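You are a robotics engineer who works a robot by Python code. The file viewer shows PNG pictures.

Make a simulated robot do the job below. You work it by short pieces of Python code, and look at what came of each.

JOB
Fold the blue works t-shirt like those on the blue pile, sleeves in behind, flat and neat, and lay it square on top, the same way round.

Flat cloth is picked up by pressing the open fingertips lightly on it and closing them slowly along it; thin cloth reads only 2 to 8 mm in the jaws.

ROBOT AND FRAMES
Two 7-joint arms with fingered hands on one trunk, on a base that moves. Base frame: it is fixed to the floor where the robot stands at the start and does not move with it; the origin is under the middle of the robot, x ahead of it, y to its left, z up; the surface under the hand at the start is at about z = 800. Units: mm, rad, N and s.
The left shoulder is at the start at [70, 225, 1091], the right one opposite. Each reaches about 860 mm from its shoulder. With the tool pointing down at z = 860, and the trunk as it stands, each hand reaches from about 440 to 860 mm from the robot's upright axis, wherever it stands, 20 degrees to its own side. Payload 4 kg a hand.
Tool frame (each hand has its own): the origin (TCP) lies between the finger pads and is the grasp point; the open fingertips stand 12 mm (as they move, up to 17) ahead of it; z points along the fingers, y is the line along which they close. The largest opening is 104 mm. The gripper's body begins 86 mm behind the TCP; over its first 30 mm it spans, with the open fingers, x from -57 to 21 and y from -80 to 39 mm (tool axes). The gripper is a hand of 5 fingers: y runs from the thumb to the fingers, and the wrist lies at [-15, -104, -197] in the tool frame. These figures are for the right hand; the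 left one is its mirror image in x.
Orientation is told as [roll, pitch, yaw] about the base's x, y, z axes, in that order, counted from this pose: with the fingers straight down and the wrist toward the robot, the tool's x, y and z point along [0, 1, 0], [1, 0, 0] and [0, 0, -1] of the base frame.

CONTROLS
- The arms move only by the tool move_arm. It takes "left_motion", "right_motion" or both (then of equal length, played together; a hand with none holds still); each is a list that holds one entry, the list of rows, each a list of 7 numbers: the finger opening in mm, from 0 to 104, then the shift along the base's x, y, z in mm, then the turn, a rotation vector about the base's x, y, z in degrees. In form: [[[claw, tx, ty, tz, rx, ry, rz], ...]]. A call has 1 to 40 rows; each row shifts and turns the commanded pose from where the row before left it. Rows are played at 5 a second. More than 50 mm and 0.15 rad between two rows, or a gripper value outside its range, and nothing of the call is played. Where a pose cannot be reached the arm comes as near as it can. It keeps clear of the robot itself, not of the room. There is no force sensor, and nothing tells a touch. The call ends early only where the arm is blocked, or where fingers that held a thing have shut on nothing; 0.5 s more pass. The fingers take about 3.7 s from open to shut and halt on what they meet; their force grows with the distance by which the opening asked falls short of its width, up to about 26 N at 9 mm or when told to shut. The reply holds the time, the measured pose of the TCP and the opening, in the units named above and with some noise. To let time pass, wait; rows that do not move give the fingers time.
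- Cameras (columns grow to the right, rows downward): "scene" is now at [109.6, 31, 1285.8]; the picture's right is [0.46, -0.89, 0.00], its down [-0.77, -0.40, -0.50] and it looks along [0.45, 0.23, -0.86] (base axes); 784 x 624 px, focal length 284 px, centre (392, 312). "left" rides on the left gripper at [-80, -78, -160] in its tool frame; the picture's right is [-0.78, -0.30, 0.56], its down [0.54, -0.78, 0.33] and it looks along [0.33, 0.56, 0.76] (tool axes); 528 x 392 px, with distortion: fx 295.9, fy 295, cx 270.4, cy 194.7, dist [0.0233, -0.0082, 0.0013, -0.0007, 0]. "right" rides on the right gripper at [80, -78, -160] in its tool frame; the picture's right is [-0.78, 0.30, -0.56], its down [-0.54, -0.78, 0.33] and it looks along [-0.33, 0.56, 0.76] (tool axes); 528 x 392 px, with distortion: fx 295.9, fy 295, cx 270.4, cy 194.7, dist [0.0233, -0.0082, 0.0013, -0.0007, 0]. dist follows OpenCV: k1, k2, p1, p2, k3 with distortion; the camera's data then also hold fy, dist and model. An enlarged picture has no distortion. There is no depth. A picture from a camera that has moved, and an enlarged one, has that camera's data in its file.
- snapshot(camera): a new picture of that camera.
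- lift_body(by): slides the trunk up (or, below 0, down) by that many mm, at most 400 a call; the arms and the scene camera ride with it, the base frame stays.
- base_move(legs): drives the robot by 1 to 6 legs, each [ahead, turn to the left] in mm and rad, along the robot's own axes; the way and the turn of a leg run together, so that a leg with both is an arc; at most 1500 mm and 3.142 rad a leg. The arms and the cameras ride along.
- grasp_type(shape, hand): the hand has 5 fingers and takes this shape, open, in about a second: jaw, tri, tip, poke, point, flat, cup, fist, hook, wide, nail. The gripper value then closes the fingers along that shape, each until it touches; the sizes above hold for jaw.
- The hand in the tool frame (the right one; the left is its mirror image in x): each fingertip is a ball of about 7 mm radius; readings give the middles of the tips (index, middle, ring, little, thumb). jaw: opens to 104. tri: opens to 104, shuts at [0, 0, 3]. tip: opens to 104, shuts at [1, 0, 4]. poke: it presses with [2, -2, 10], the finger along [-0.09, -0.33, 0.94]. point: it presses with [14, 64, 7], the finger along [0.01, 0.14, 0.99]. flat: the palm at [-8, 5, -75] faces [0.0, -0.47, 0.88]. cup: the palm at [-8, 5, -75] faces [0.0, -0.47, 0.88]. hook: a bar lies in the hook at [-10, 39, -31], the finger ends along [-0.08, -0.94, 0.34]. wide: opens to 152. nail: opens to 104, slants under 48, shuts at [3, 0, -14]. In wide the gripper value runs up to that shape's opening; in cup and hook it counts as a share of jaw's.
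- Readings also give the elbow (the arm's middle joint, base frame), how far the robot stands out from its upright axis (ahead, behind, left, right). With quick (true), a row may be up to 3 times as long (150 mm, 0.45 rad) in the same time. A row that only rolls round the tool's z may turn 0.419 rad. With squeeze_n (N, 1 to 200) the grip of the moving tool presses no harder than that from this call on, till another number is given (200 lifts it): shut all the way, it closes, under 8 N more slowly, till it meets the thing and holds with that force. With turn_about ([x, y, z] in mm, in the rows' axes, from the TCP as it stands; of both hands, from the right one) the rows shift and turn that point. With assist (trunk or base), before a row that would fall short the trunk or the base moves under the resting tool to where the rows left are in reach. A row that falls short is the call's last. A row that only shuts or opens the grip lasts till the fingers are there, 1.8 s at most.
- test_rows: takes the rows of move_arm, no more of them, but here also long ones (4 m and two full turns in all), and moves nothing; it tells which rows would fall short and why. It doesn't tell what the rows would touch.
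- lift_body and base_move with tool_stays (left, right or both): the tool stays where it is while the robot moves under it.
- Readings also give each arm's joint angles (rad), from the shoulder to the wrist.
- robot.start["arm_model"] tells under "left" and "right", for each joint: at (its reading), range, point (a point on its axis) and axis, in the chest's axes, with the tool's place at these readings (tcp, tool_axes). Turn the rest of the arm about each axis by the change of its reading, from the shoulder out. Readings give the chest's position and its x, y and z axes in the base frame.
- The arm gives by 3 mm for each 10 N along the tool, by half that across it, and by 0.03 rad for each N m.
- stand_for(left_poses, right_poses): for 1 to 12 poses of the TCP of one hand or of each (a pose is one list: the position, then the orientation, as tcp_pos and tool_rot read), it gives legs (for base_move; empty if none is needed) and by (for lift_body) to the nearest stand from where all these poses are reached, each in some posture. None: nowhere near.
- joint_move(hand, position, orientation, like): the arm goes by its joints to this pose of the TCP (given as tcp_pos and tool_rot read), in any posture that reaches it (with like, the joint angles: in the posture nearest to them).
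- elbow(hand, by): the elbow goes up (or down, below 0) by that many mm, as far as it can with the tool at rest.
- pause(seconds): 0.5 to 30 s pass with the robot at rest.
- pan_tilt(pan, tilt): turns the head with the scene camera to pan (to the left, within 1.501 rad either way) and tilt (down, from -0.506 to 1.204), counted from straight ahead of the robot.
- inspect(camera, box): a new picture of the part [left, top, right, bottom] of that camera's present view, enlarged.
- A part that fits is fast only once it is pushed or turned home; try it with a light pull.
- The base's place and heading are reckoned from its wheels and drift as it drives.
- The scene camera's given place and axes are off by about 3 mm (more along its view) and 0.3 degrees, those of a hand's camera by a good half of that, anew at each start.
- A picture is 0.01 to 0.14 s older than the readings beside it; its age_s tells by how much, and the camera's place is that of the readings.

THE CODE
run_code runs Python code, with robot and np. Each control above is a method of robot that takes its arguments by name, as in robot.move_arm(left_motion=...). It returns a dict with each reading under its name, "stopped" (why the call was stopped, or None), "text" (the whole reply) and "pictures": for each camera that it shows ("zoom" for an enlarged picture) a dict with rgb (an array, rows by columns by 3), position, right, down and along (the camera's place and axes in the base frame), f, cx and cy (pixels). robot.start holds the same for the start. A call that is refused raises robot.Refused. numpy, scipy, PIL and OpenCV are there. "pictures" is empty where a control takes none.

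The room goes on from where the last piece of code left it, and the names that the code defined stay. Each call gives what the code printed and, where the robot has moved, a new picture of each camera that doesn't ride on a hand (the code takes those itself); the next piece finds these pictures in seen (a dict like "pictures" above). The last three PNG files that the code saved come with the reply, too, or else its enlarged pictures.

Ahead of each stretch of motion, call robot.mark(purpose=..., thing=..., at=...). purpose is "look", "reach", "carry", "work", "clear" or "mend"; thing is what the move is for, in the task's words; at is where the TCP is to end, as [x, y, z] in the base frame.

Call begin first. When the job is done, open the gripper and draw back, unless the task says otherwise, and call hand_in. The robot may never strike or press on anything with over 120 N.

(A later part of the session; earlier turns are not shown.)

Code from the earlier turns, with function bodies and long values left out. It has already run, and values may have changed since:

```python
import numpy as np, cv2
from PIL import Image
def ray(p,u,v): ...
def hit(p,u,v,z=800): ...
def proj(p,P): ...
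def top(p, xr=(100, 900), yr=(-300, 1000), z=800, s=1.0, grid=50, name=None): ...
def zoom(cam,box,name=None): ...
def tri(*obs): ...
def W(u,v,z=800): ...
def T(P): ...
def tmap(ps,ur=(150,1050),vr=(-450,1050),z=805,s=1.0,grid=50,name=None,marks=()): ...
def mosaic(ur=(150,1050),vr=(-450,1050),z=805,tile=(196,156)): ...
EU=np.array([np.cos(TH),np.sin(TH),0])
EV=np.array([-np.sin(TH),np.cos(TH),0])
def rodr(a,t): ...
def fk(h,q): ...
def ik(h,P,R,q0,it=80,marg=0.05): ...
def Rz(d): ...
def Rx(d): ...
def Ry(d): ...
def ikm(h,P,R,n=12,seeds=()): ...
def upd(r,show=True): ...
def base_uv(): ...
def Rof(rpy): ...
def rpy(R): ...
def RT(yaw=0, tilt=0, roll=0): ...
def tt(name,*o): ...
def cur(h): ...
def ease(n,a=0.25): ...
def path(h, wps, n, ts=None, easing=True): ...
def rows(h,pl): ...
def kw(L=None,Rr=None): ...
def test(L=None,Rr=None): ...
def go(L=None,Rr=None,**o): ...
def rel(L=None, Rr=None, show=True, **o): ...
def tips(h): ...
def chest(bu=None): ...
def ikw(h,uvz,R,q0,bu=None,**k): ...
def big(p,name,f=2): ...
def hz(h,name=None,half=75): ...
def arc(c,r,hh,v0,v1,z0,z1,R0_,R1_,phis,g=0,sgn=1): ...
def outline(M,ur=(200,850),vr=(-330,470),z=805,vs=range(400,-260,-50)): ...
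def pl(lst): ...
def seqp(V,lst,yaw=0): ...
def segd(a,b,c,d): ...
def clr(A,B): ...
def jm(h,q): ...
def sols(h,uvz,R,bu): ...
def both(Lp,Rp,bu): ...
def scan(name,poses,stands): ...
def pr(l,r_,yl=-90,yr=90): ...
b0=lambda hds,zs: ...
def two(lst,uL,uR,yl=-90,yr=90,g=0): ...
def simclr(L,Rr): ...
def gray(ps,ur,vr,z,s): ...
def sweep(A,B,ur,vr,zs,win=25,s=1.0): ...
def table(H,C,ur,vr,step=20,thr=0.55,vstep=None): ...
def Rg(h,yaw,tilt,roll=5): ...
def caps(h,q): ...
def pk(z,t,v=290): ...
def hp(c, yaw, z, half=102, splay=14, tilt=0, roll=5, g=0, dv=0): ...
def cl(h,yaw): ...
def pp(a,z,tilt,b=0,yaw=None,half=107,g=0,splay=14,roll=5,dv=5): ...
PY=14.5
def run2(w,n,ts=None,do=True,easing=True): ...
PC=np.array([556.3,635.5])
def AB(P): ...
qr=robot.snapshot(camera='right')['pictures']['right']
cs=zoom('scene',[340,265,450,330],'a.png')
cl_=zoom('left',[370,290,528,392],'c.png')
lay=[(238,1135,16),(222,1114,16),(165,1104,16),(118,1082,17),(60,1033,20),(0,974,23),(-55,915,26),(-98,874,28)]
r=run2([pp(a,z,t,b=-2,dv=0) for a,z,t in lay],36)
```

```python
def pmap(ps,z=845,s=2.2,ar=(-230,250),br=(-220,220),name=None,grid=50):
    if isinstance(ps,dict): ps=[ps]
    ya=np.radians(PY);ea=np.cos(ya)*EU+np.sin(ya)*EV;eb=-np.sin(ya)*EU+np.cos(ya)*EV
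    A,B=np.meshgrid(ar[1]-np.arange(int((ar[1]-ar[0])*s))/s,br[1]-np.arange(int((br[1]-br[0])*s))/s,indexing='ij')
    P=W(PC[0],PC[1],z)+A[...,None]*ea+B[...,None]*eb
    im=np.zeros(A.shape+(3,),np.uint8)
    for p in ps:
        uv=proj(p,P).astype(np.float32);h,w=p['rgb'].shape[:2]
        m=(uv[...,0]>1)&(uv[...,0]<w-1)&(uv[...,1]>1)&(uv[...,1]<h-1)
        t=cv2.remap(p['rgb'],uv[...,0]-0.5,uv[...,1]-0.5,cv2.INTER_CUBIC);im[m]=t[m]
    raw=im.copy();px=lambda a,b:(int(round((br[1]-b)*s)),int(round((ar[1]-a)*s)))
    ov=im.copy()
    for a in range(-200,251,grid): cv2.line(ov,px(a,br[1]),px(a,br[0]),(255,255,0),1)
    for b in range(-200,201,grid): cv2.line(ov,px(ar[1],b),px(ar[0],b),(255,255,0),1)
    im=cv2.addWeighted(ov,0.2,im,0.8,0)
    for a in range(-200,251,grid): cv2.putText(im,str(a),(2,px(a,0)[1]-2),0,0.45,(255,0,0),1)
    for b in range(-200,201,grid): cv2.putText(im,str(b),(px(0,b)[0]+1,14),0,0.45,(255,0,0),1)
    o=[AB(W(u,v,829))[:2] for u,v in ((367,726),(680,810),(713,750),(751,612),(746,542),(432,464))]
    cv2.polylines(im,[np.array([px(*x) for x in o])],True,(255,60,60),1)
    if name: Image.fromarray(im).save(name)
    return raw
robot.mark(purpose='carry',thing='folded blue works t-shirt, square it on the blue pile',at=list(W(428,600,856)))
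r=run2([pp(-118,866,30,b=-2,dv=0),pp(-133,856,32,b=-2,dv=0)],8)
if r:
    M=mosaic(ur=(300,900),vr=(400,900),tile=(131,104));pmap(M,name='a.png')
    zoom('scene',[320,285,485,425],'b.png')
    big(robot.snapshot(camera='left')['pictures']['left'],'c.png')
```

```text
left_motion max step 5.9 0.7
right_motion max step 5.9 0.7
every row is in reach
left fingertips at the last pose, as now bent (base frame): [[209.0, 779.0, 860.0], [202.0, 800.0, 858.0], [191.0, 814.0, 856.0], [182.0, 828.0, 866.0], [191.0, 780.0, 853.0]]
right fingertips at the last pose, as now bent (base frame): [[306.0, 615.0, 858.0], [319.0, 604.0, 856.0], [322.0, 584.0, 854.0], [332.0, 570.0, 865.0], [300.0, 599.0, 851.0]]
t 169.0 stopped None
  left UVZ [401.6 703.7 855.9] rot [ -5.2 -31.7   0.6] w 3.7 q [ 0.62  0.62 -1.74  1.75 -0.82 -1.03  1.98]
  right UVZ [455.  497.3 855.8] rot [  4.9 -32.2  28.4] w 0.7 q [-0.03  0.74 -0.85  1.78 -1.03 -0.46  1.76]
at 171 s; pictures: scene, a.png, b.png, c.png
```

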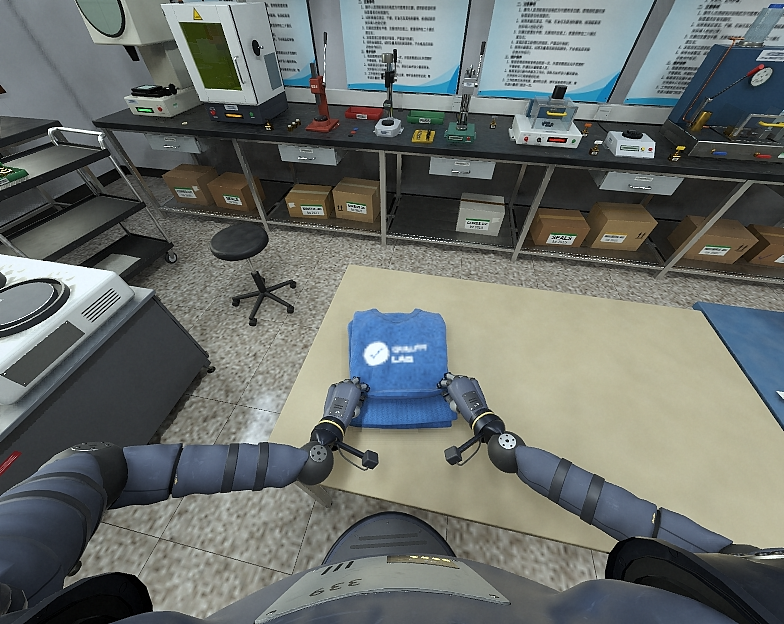

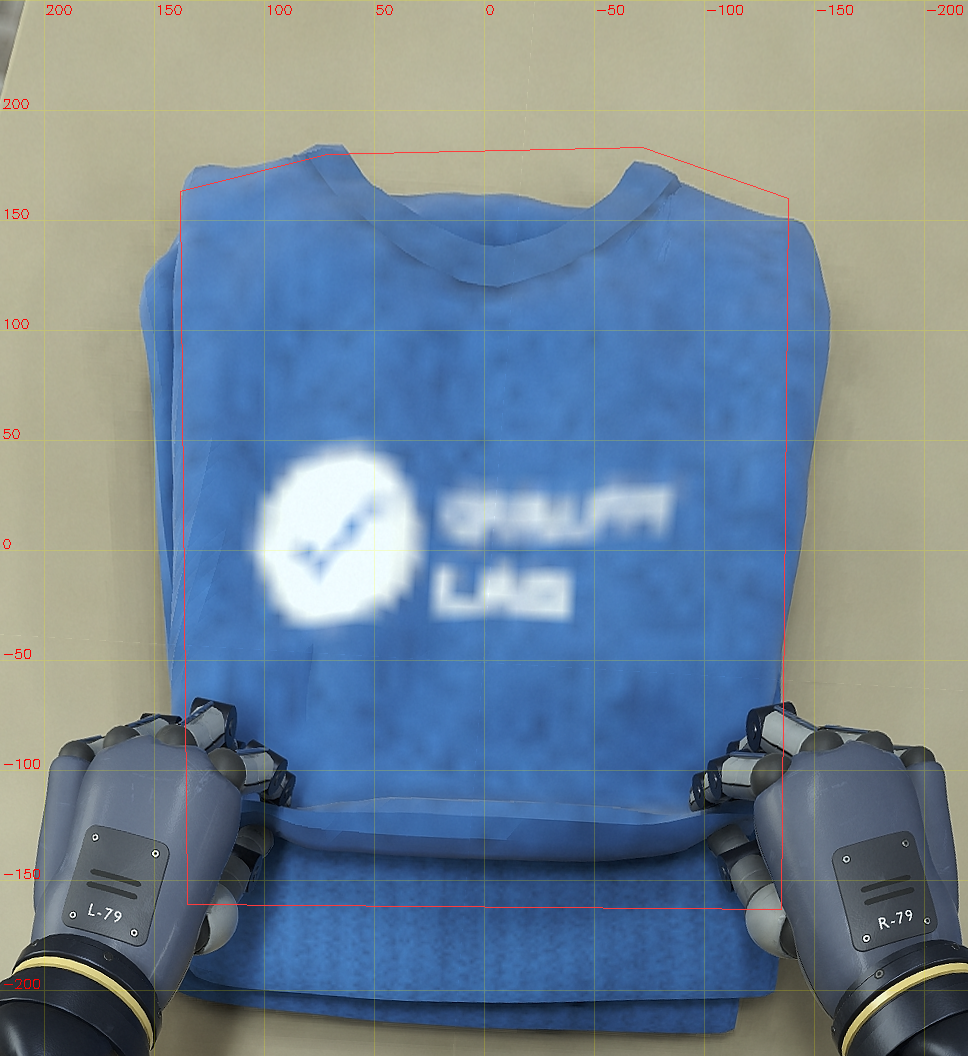

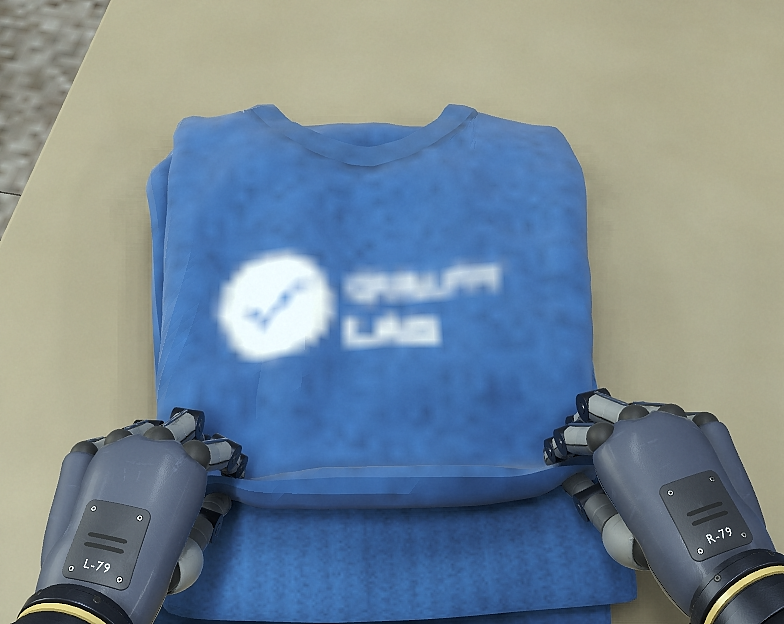

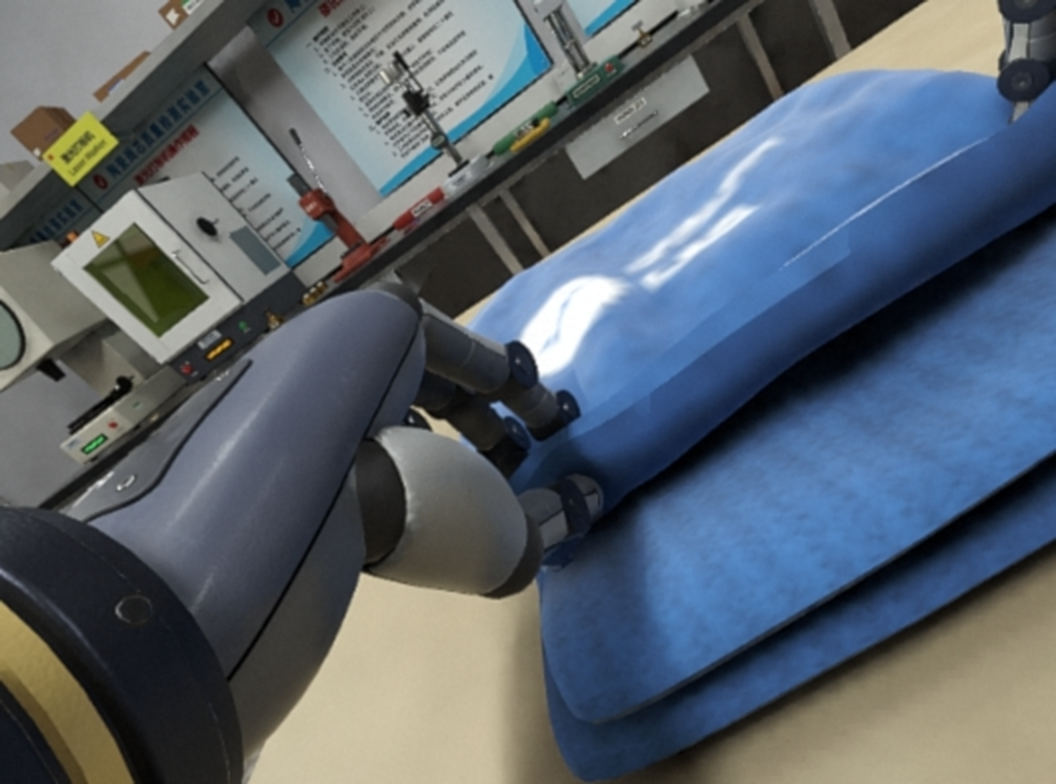

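```python
ql=robot.snapshot(camera='left')['pictures']['left'];qr=robot.snapshot(camera='right')['pictures']['right']
pmap(M,z=829,name='a.png')
zl=zoom('left',[220,10,528,240],'b.png');zr=zoom('right',[0,10,330,255],'c.png')
ur,vr=(420,760),(480,820)
H,C=sweep(M,[zl],ur,vr,np.arange(825,900,1.5),win=35);table(H,C,ur,vr,thr=0.6)
H,C=sweep(M,[zr],ur,vr,np.arange(825,900,1.5),win=35);table(H,C,ur,vr,thr=0.6)
```

```text
810  790  770  750  730  710  690  670  650  630  610  590  570  550  530  510  490
 750    .    .    .    .    .    .    .    .    .    .    .    .    .    .    .    .    .
 730    .    .    .    .    .    .    .    .    .    .    .    .    .    .    .    .    .
 710    .    .    .    .    .    .    .    .    .    .    .    .    .    .    .    .    .
 690    .    .    .    .    .    .    .    .    .    .    .    .    .    .    .    .    .
 670    .    .    .    .    .    .    .    .    .    .    .    .    .    .    .    .    .
 650    .    .    .    .    .    .    .    .    .    .    .    .    .    .    .    .    .
 630    .    .    .    .    .    .    .    .    .    .    .  867    .    .    .    .    .
 610    .    .    .    .    .    .    .    .    .    .  858  867  867    .    .    .    .
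 590    .    .    .    .    .  864  868  867  858  858    .    .    .    .    .    .    .
 570    .    .    .    .    .    .    .  867    .    .    .    .    .    .    .    .    .
 550    .    .    .    .    .    .    .    .    .    .    .  861  868  870    .    .    .
 530    .    .    .    .    .    .    .    .    .    .    .  861  864    .    .  859    .
 510    .    .    .    .    .    .    .    .  858  859  859  861  862  861  859  864    .
 490    .    .    .    .    .    .    .  864  868    .    .    .    .    .  865    .    .
 470    .    .    .    .    .    .    .    .    .    .    .  831  829  828  870    .    .
 450    .    .    .    .    .    .  829  829  829    .    .    .  874  888    .    .    .
 430    .    .    .    .    .    .    .  868    .  849  850  876  859    .    .    .    .
      810  790  770  750  730  710  690  670  650  630  610  590  570  550  530  510  490
 750    .    .    .    .    .    .    .    .    .    .    .    .    .    .    .    .    .
 730    .    .    .    .    .    .    .    .    .    .    .    .    .    .    .    .    .
 710    .    .    .    .    .    .    .    .    .    .    .    .    .    .    .    .    .
 690    .    .    .    .    .    .    .    .    .    .    .    .    .    .    .    .    .
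 670    .    .    .    .    .    .    .    .    .    .    .    .    .    .    .    .    .
 650    .    .    .    .    .    .    .    .    .    .    .    .    .    .    .    .    .
 630    .    .    .    .    .    .    .  865    .    .    .    .    .    .    .    .    .
 610    .    .    .    .    .    .    .  864    .    .    .  870  870    .    .    .    .
 590    .    .  867    .  865    .  865  865  859  859    .    .  870    .    .    .    .
 570    .    .  867  861  864    .    .  861  859  859    .    .    .    .    .    .    .
 550    .    .    .  861    .    .    .    .  859  858    .  861    .    .    .    .    .
 530    .    .    .  865    .    .    .    .  859  859    .  861  868    .    .    .    .
 510    .    .    .    .    .    .    .  850  859  859  861  861  861    .  825    .    .
 490    .    .    .    .  858    .    .  865  867    .    .    .    .    .  834    .    .
 470    .    .    .    .  855    .    .    .    .    .    .  825    .  840  840    .    .
 450    .    .    .    .    .    .    .  853  826  828    .  841  871  871  870    .    .
 430    .    .    .    .    .    .    .  891    .  844  844  852  855  850    .    .    .
at 176 s; pictures: a.png, b.png, c.png
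```

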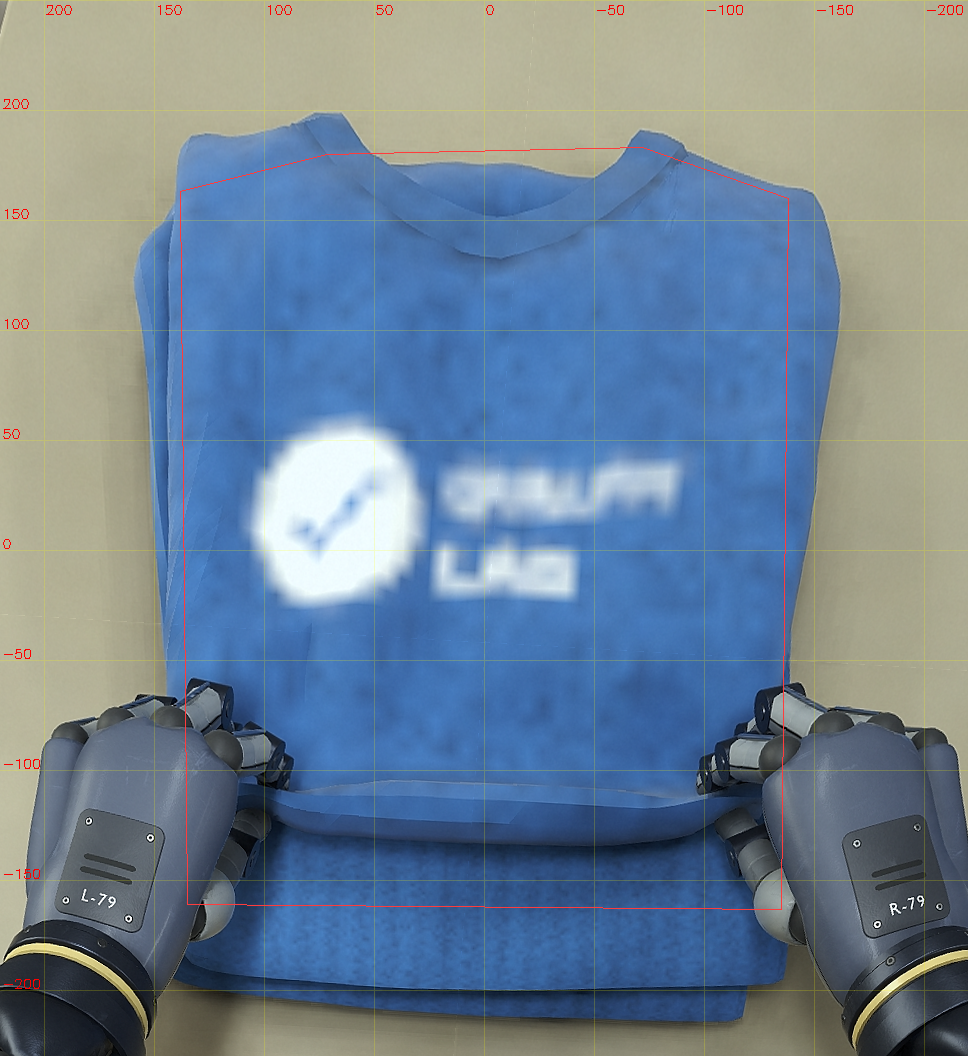

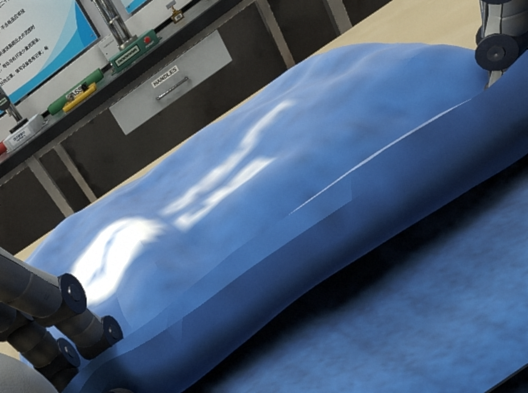

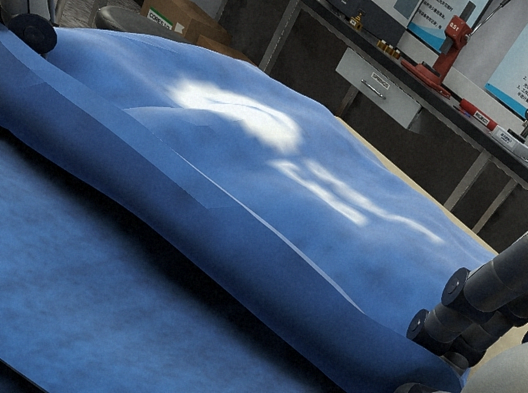

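```python
robot.mark(purpose='mend',thing='folded blue works t-shirt, draw its collar end onto the pile',at=list(W(518,620,1028)))
lay=[(-110,890,29),(-74,936,26),(-32,986,22),(-8,1022,19),(-18,1030,19),(-38,1028,20)]
r=run2([pp(a,z,t,b=-4,dv=-1) for a,z,t in lay],20)
if r:
    M=mosaic(ur=(300,900),vr=(400,900),tile=(131,104));pmap(M,z=829,ar=(-240,280),s=1.9,name='a.png')
    zoom('scene',[310,275,500,440],'b.png')
```

```text
left_motion max step 15.8 1.0
right_motion max step 15.9 1.0
every row is in reach
left fingertips at the last pose, as now bent (base frame): [[291.0, 825.0, 1029.0], [283.0, 846.0, 1027.0], [273.0, 860.0, 1027.0], [265.0, 874.0, 1038.0], [272.0, 825.0, 1026.0]]
right fingertips at the last pose, as now bent (base frame): [[390.0, 662.0, 1028.0], [403.0, 651.0, 1025.0], [406.0, 630.0, 1026.0], [417.0, 618.0, 1037.0], [383.0, 645.0, 1024.0]]
t 180.9 stopped None
  left UVZ [ 492.4  725.8 1027.8] rot [ -5.  -19.9   0.3] w 3.7 q [ 1.14  0.69 -1.64  2.    0.12 -1.04  1.51]
  right UVZ [ 548.8  518.6 1027.8] rot [  4.7 -19.6  28.9] w 0.7 q [ 0.77  0.95 -1.18  2.03  0.26 -0.81  1.12]
at 182 s; pictures: scene, a.png, b.png
```

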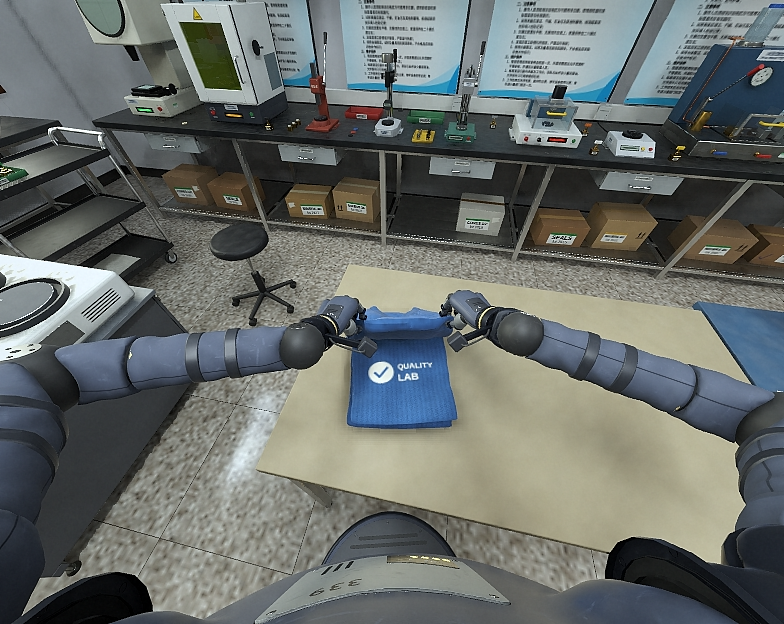

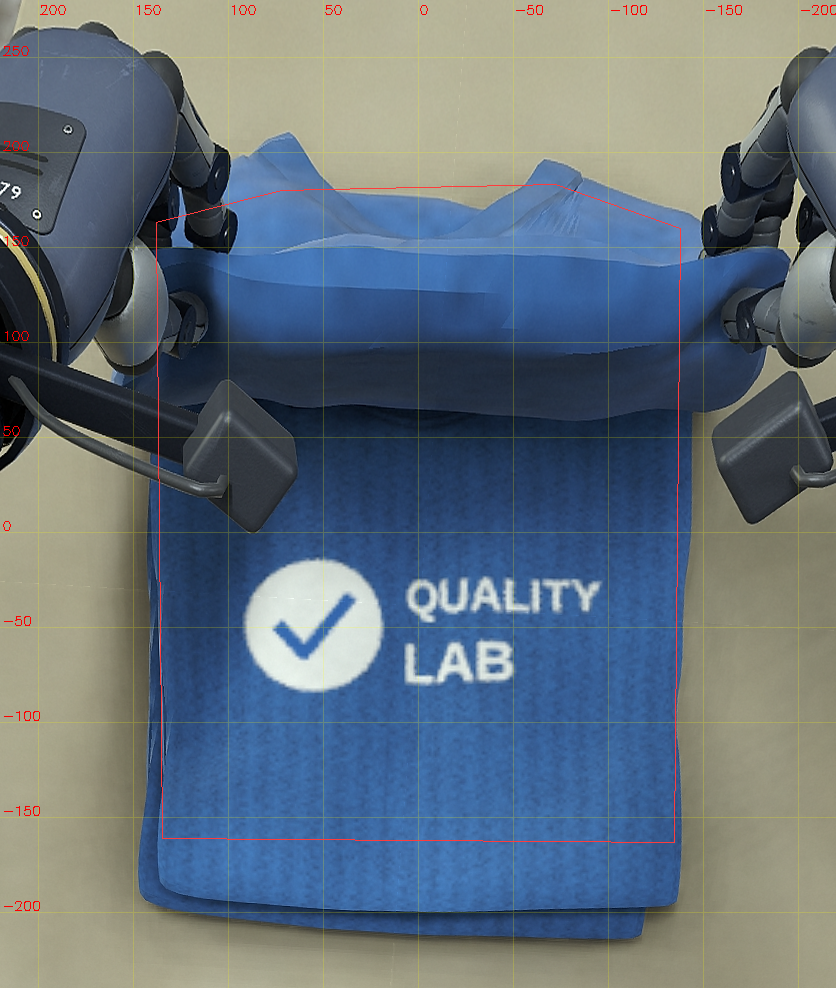

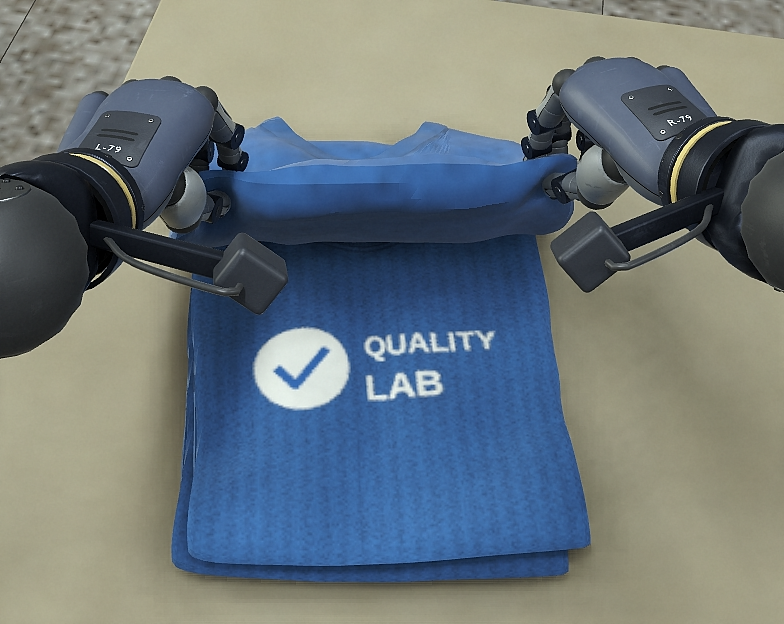

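```python
r=run2([pp(-66,1028,21,b=-4,dv=-1)],6)
if r:
    M=mosaic(ur=(300,900),vr=(400,900),tile=(131,104));pmap(M,z=829,ar=(-240,280),s=1.9,name='a.png')
    zoom('scene',[310,275,500,440],'b.png')
    big(robot.snapshot(camera='left')['pictures']['left'],'c.png')
```

```text
left_motion max step 5.5 0.2
right_motion max step 5.6 0.3
every row is in reach
left fingertips at the last pose, as now bent (base frame): [[266.0, 811.0, 1029.0], [259.0, 832.0, 1027.0], [249.0, 845.0, 1027.0], [241.0, 860.0, 1038.0], [249.0, 811.0, 1025.0]]
right fingertips at the last pose, as now bent (base frame): [[365.0, 648.0, 1028.0], [378.0, 636.0, 1026.0], [381.0, 617.0, 1026.0], [392.0, 603.0, 1037.0], [358.0, 630.0, 1024.0]]
t 188.0 stopped None
  left UVZ [ 465.   717.8 1027.5] rot [ -5.2 -21.4   0.5] w 3.7 q [ 1.08  0.71 -1.64  2.1   0.03 -1.11  1.55]
  right UVZ [ 520.6  512.  1027.7] rot [  5.4 -20.9  28.1] w 0.7 q [ 0.69  1.   -1.15  2.13  0.15 -0.84  1.19]
at 189 s; pictures: scene, a.png, b.png, c.png
```

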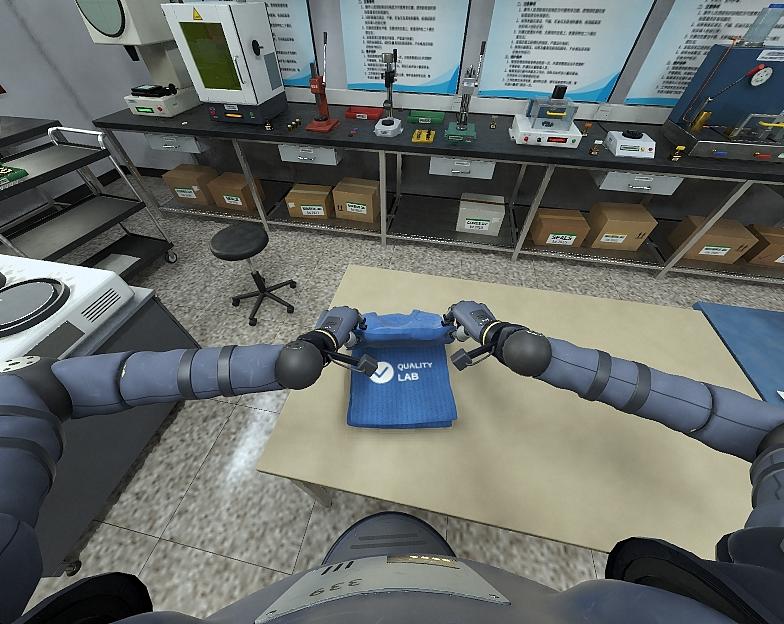

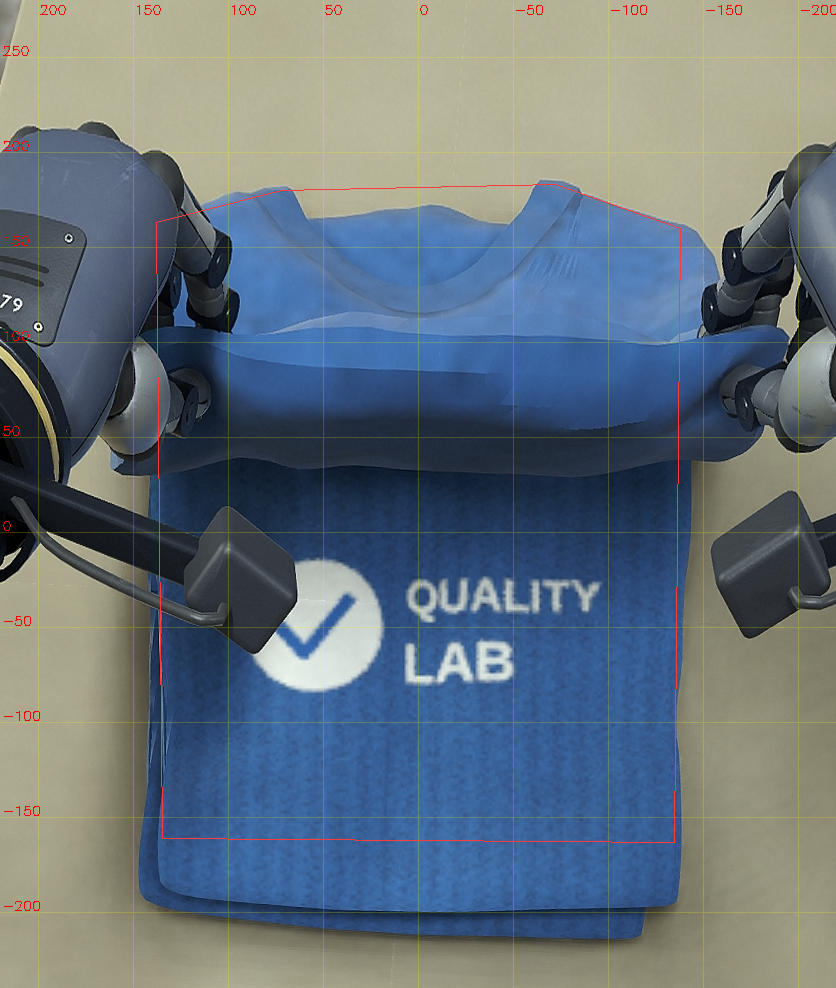

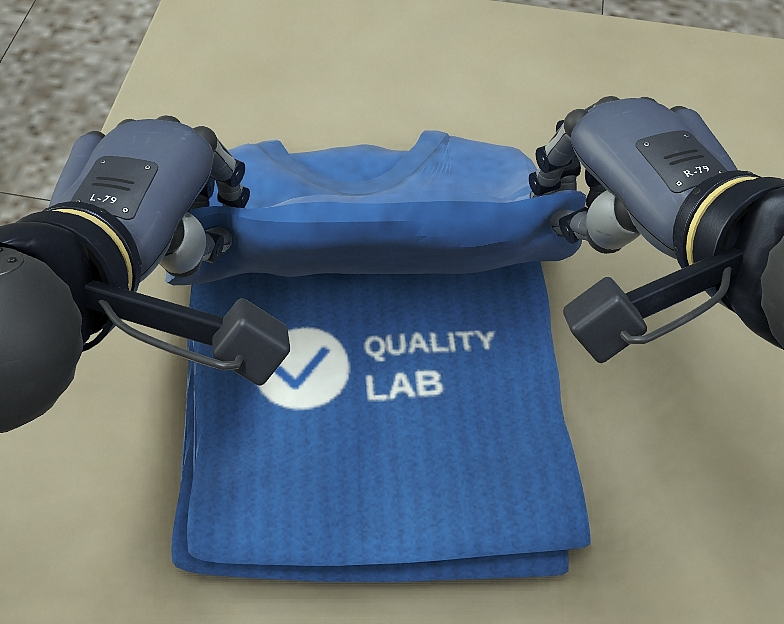

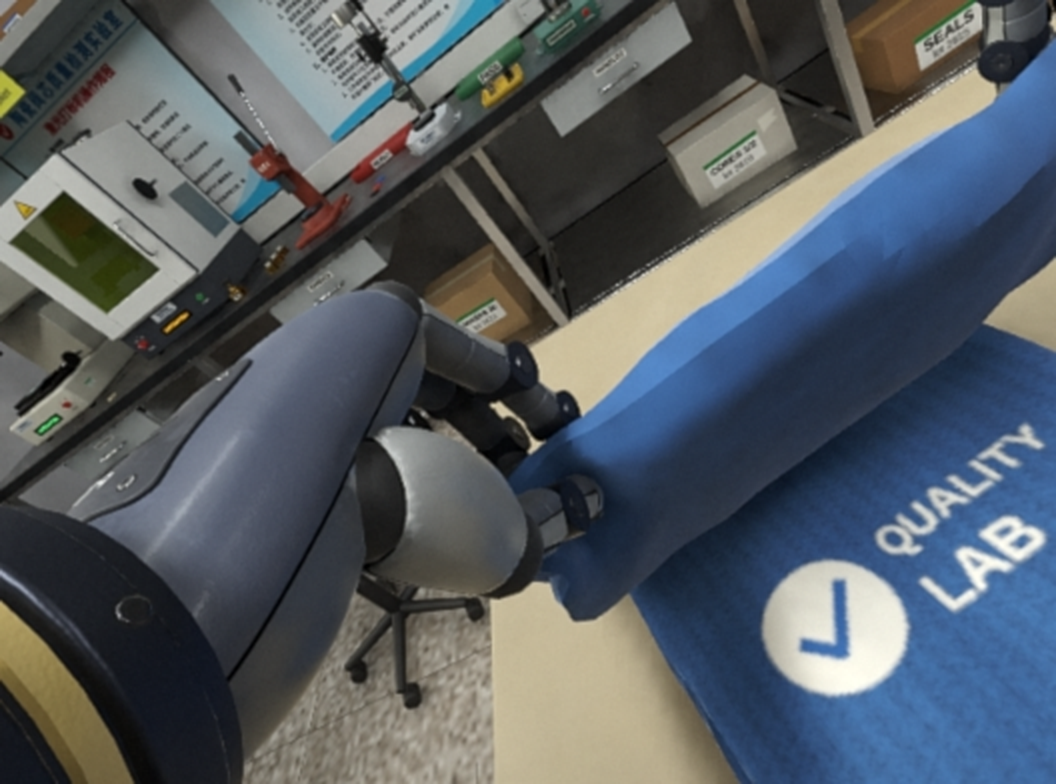

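```python
r=run2([pp(-85,1028,22,b=-4,dv=-1)],5)
if r:
    M=mosaic(ur=(300,900),vr=(400,900),tile=(131,104));pmap(M,z=829,ar=(-240,280),s=1.9,name='a.png')
```

```text
left_motion max step 4.3 0.1
right_motion max step 4.4 0.3
every row is in reach
left fingertips at the last pose, as now bent (base frame): [[250.0, 802.0, 1029.0], [243.0, 823.0, 1028.0], [233.0, 836.0, 1027.0], [225.0, 851.0, 1039.0], [232.0, 802.0, 1026.0]]
right fingertips at the last pose, as now bent (base frame): [[350.0, 638.0, 1029.0], [362.0, 627.0, 1026.0], [366.0, 607.0, 1027.0], [376.0, 594.0, 1037.0], [342.0, 621.0, 1024.0]]
t 190.4 stopped None
  left UVZ [ 447.4  713.9 1028.2] rot [ -5.  -21.9   0.5] w 3.7 q [ 1.05  0.73 -1.64  2.15 -0.02 -1.16  1.56]
  right UVZ [ 502.8  506.9 1028.3] rot [  4.9 -22.4  28.3] w 0.7 q [ 0.62  1.02 -1.14  2.2   0.06 -0.85  1.24]
at 191 s; pictures: scene, a.png
```

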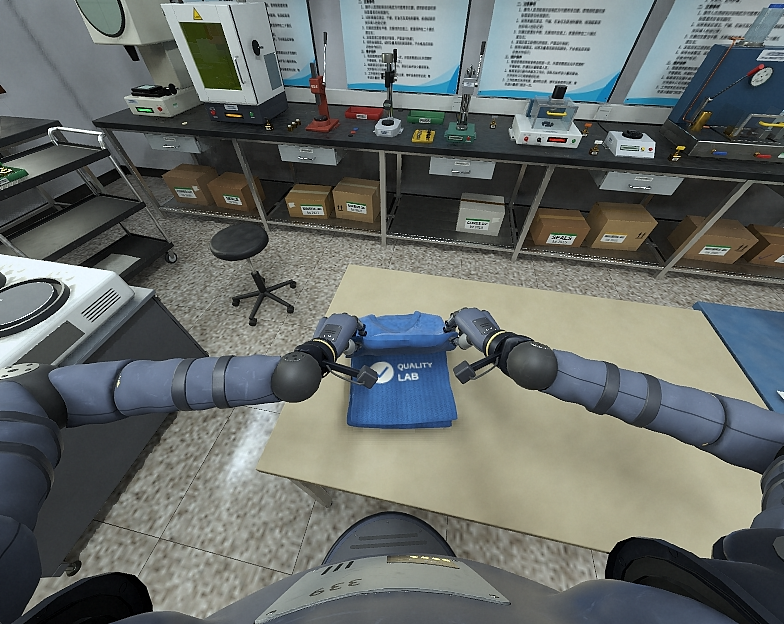

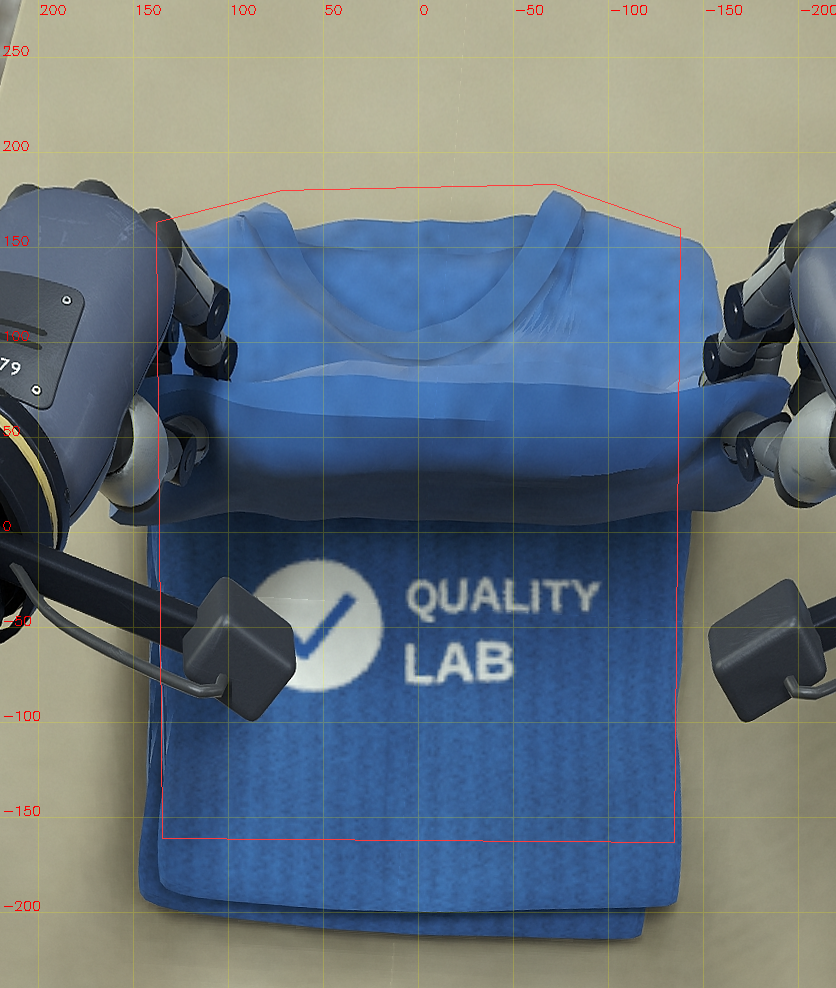

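```python
robot.mark(purpose='carry',thing='folded blue works t-shirt, lay it down on the blue pile',at=list(W(400,591,857)))
lay=[(-110,985,25),(-136,935,28),(-154,890,31),(-162,857,33)]
r=run2([pp(a,z,t,b=-4,dv=0) for a,z,t in lay],16)
if r:
    M=mosaic(ur=(300,900),vr=(400,900),tile=(131,104));pmap(M,z=829,ar=(-240,240),s=2,name='a.png')
    zoom('scene',[320,295,485,440],'b.png')
    big(robot.snapshot(camera='left')['pictures']['left'],'c.png')
```

```text
left_motion max step 14.0 0.9
right_motion max step 14.0 0.9
every row is in reach
left fingertips at the last pose, as now bent (base frame): [[184.0, 763.0, 861.0], [178.0, 784.0, 859.0], [167.0, 798.0, 857.0], [157.0, 812.0, 868.0], [167.0, 763.0, 854.0]]
right fingertips at the last pose, as now bent (base frame): [[282.0, 599.0, 860.0], [295.0, 588.0, 857.0], [299.0, 568.0, 856.0], [308.0, 553.0, 866.0], [275.0, 582.0, 852.0]]
t 194.6 stopped None
  left UVZ [373.1 694.3 858. ] rot [ -4.6 -32.8   0.4] w 3.7 q [ 0.62  0.62 -1.83  1.8  -0.85 -1.15  2.  ]
  right UVZ [426.9 487.1 857.2] rot [  5.  -32.9  29.1] w 0.7 q [ 0.03  0.85 -1.04  1.83 -1.15 -0.6   1.95]
at 195 s; pictures: scene, a.png, b.png, c.png
```

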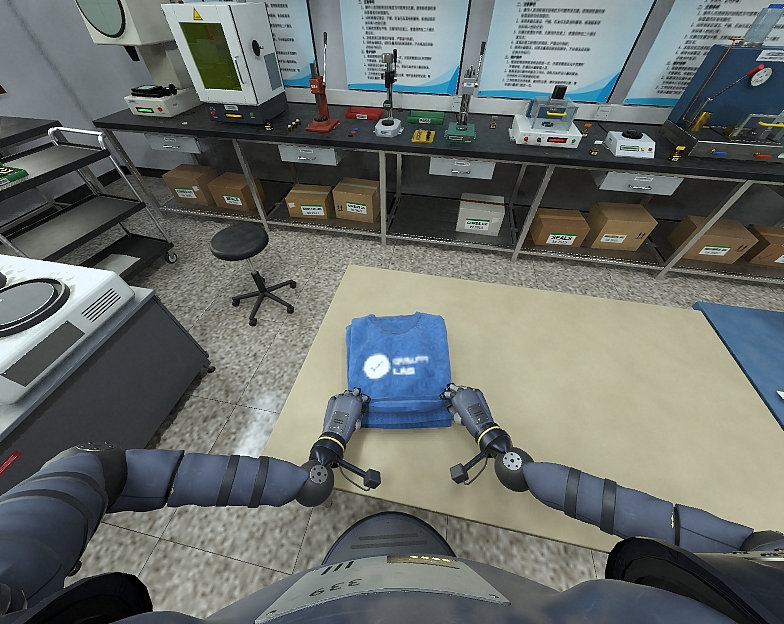

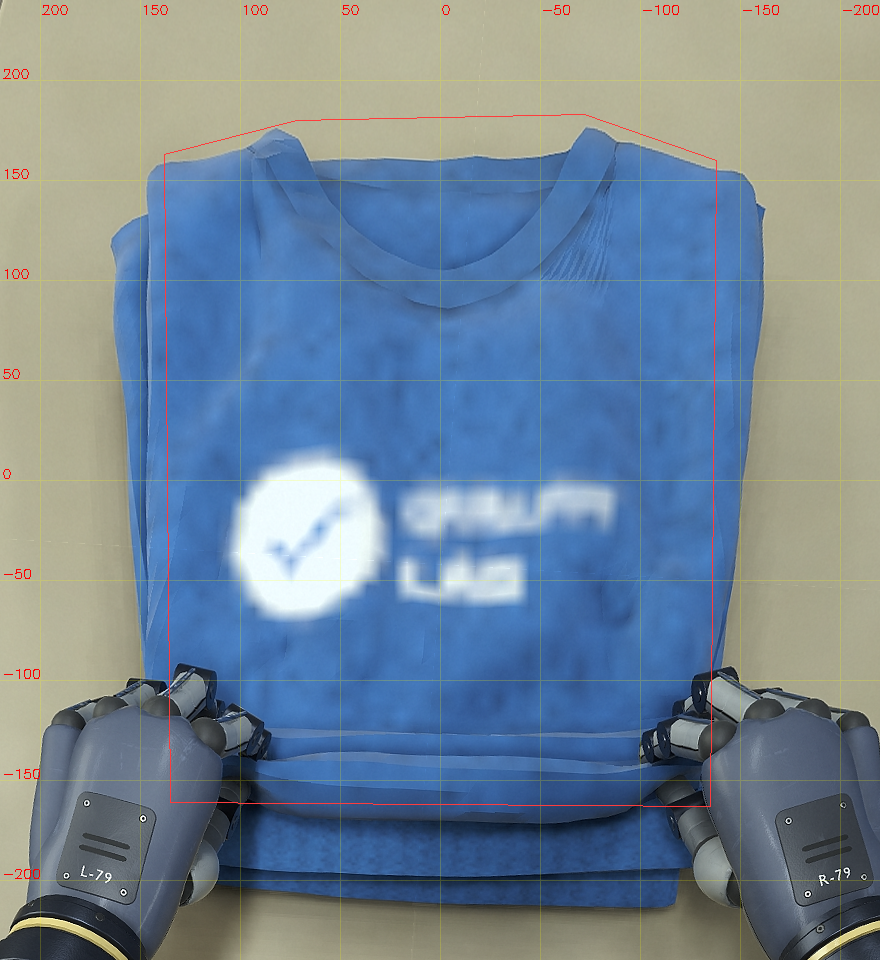

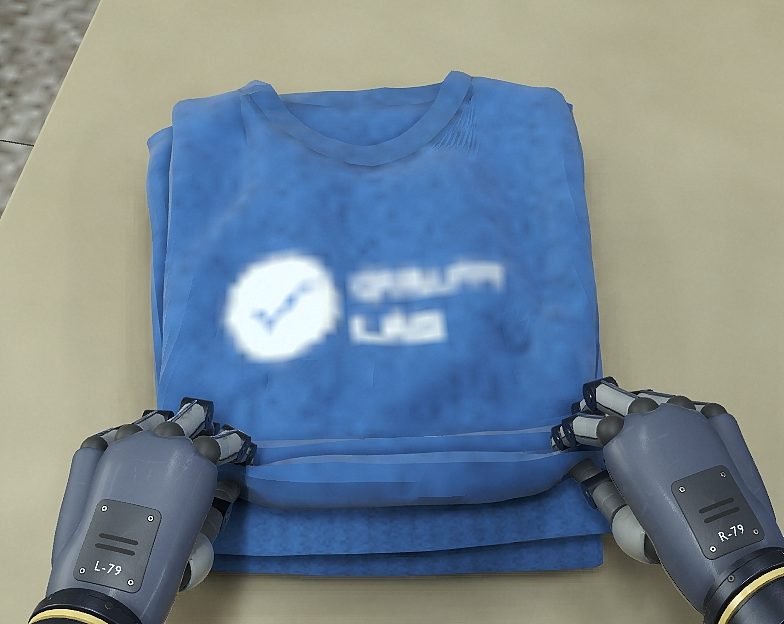

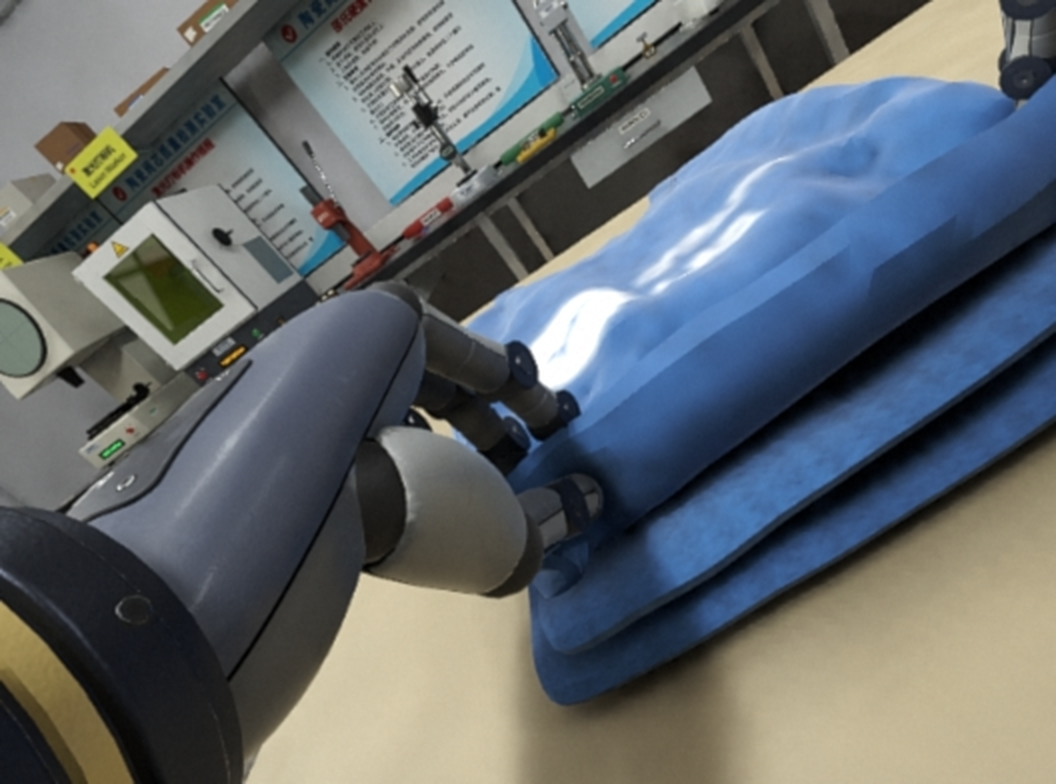

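```python
robot.mark(purpose='clear',thing='folded blue works t-shirt',at=list(W(325,572,892)))
sq=[(-164,856,0),(-166,855,0),(-166,855,14),(-169,857,21),(-173,858,27),(-178,860,33),(-186,862,39),(-197,864,45),(-210,869,50),(-224,877,52),(-236,886,52),(-241,892,52)]
w=[pp(a,z,33,b=-4,dv=0,g=g) for a,z,g in sq]
L=pl([x[0] for x in w]);Rr=pl([x[1] for x in w])
t=test(L,Rr)
if 'every row' in t:
    r=go(L,Rr)
    M=mosaic(ur=(300,900),vr=(400,900),tile=(131,104));pmap(M,z=850,ar=(-260,220),s=2,name='a.png')
    ql=robot.snapshot(camera='left')['pictures']['left'];qr=robot.snapshot(camera='right')['pictures']['right']
    big(ql,'b.png');big(qr,'c.png')
```

```text
left_motion max step 16.1 0.4
right_motion max step 16.1 0.6
every row is in reach
left fingertips at the last pose, as now bent (base frame): [[117.0, 723.0, 895.0], [110.0, 744.0, 893.0], [99.0, 758.0, 891.0], [90.0, 772.0, 901.0], [100.0, 724.0, 889.0]]
right fingertips at the last pose, as now bent (base frame): [[214.0, 559.0, 894.0], [227.0, 549.0, 893.0], [230.0, 529.0, 891.0], [239.0, 514.0, 901.0], [208.0, 543.0, 887.0]]
t 198.0 stopped None
  left UVZ [297.9 675.8 891.1] rot [ -5.1 -33.2   0.8] w 50.7 q [ 0.52  0.68 -1.88  2.02 -0.96 -1.32  1.9 ]
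  right UVZ [350.8 467.7 891.2] rot [  5.  -33.   28.2] w 50.3 q [-0.17  0.96 -1.04  2.07 -1.22 -0.76  1.92]
at 198 s; pictures: scene, a.png, b.png, c.png
```

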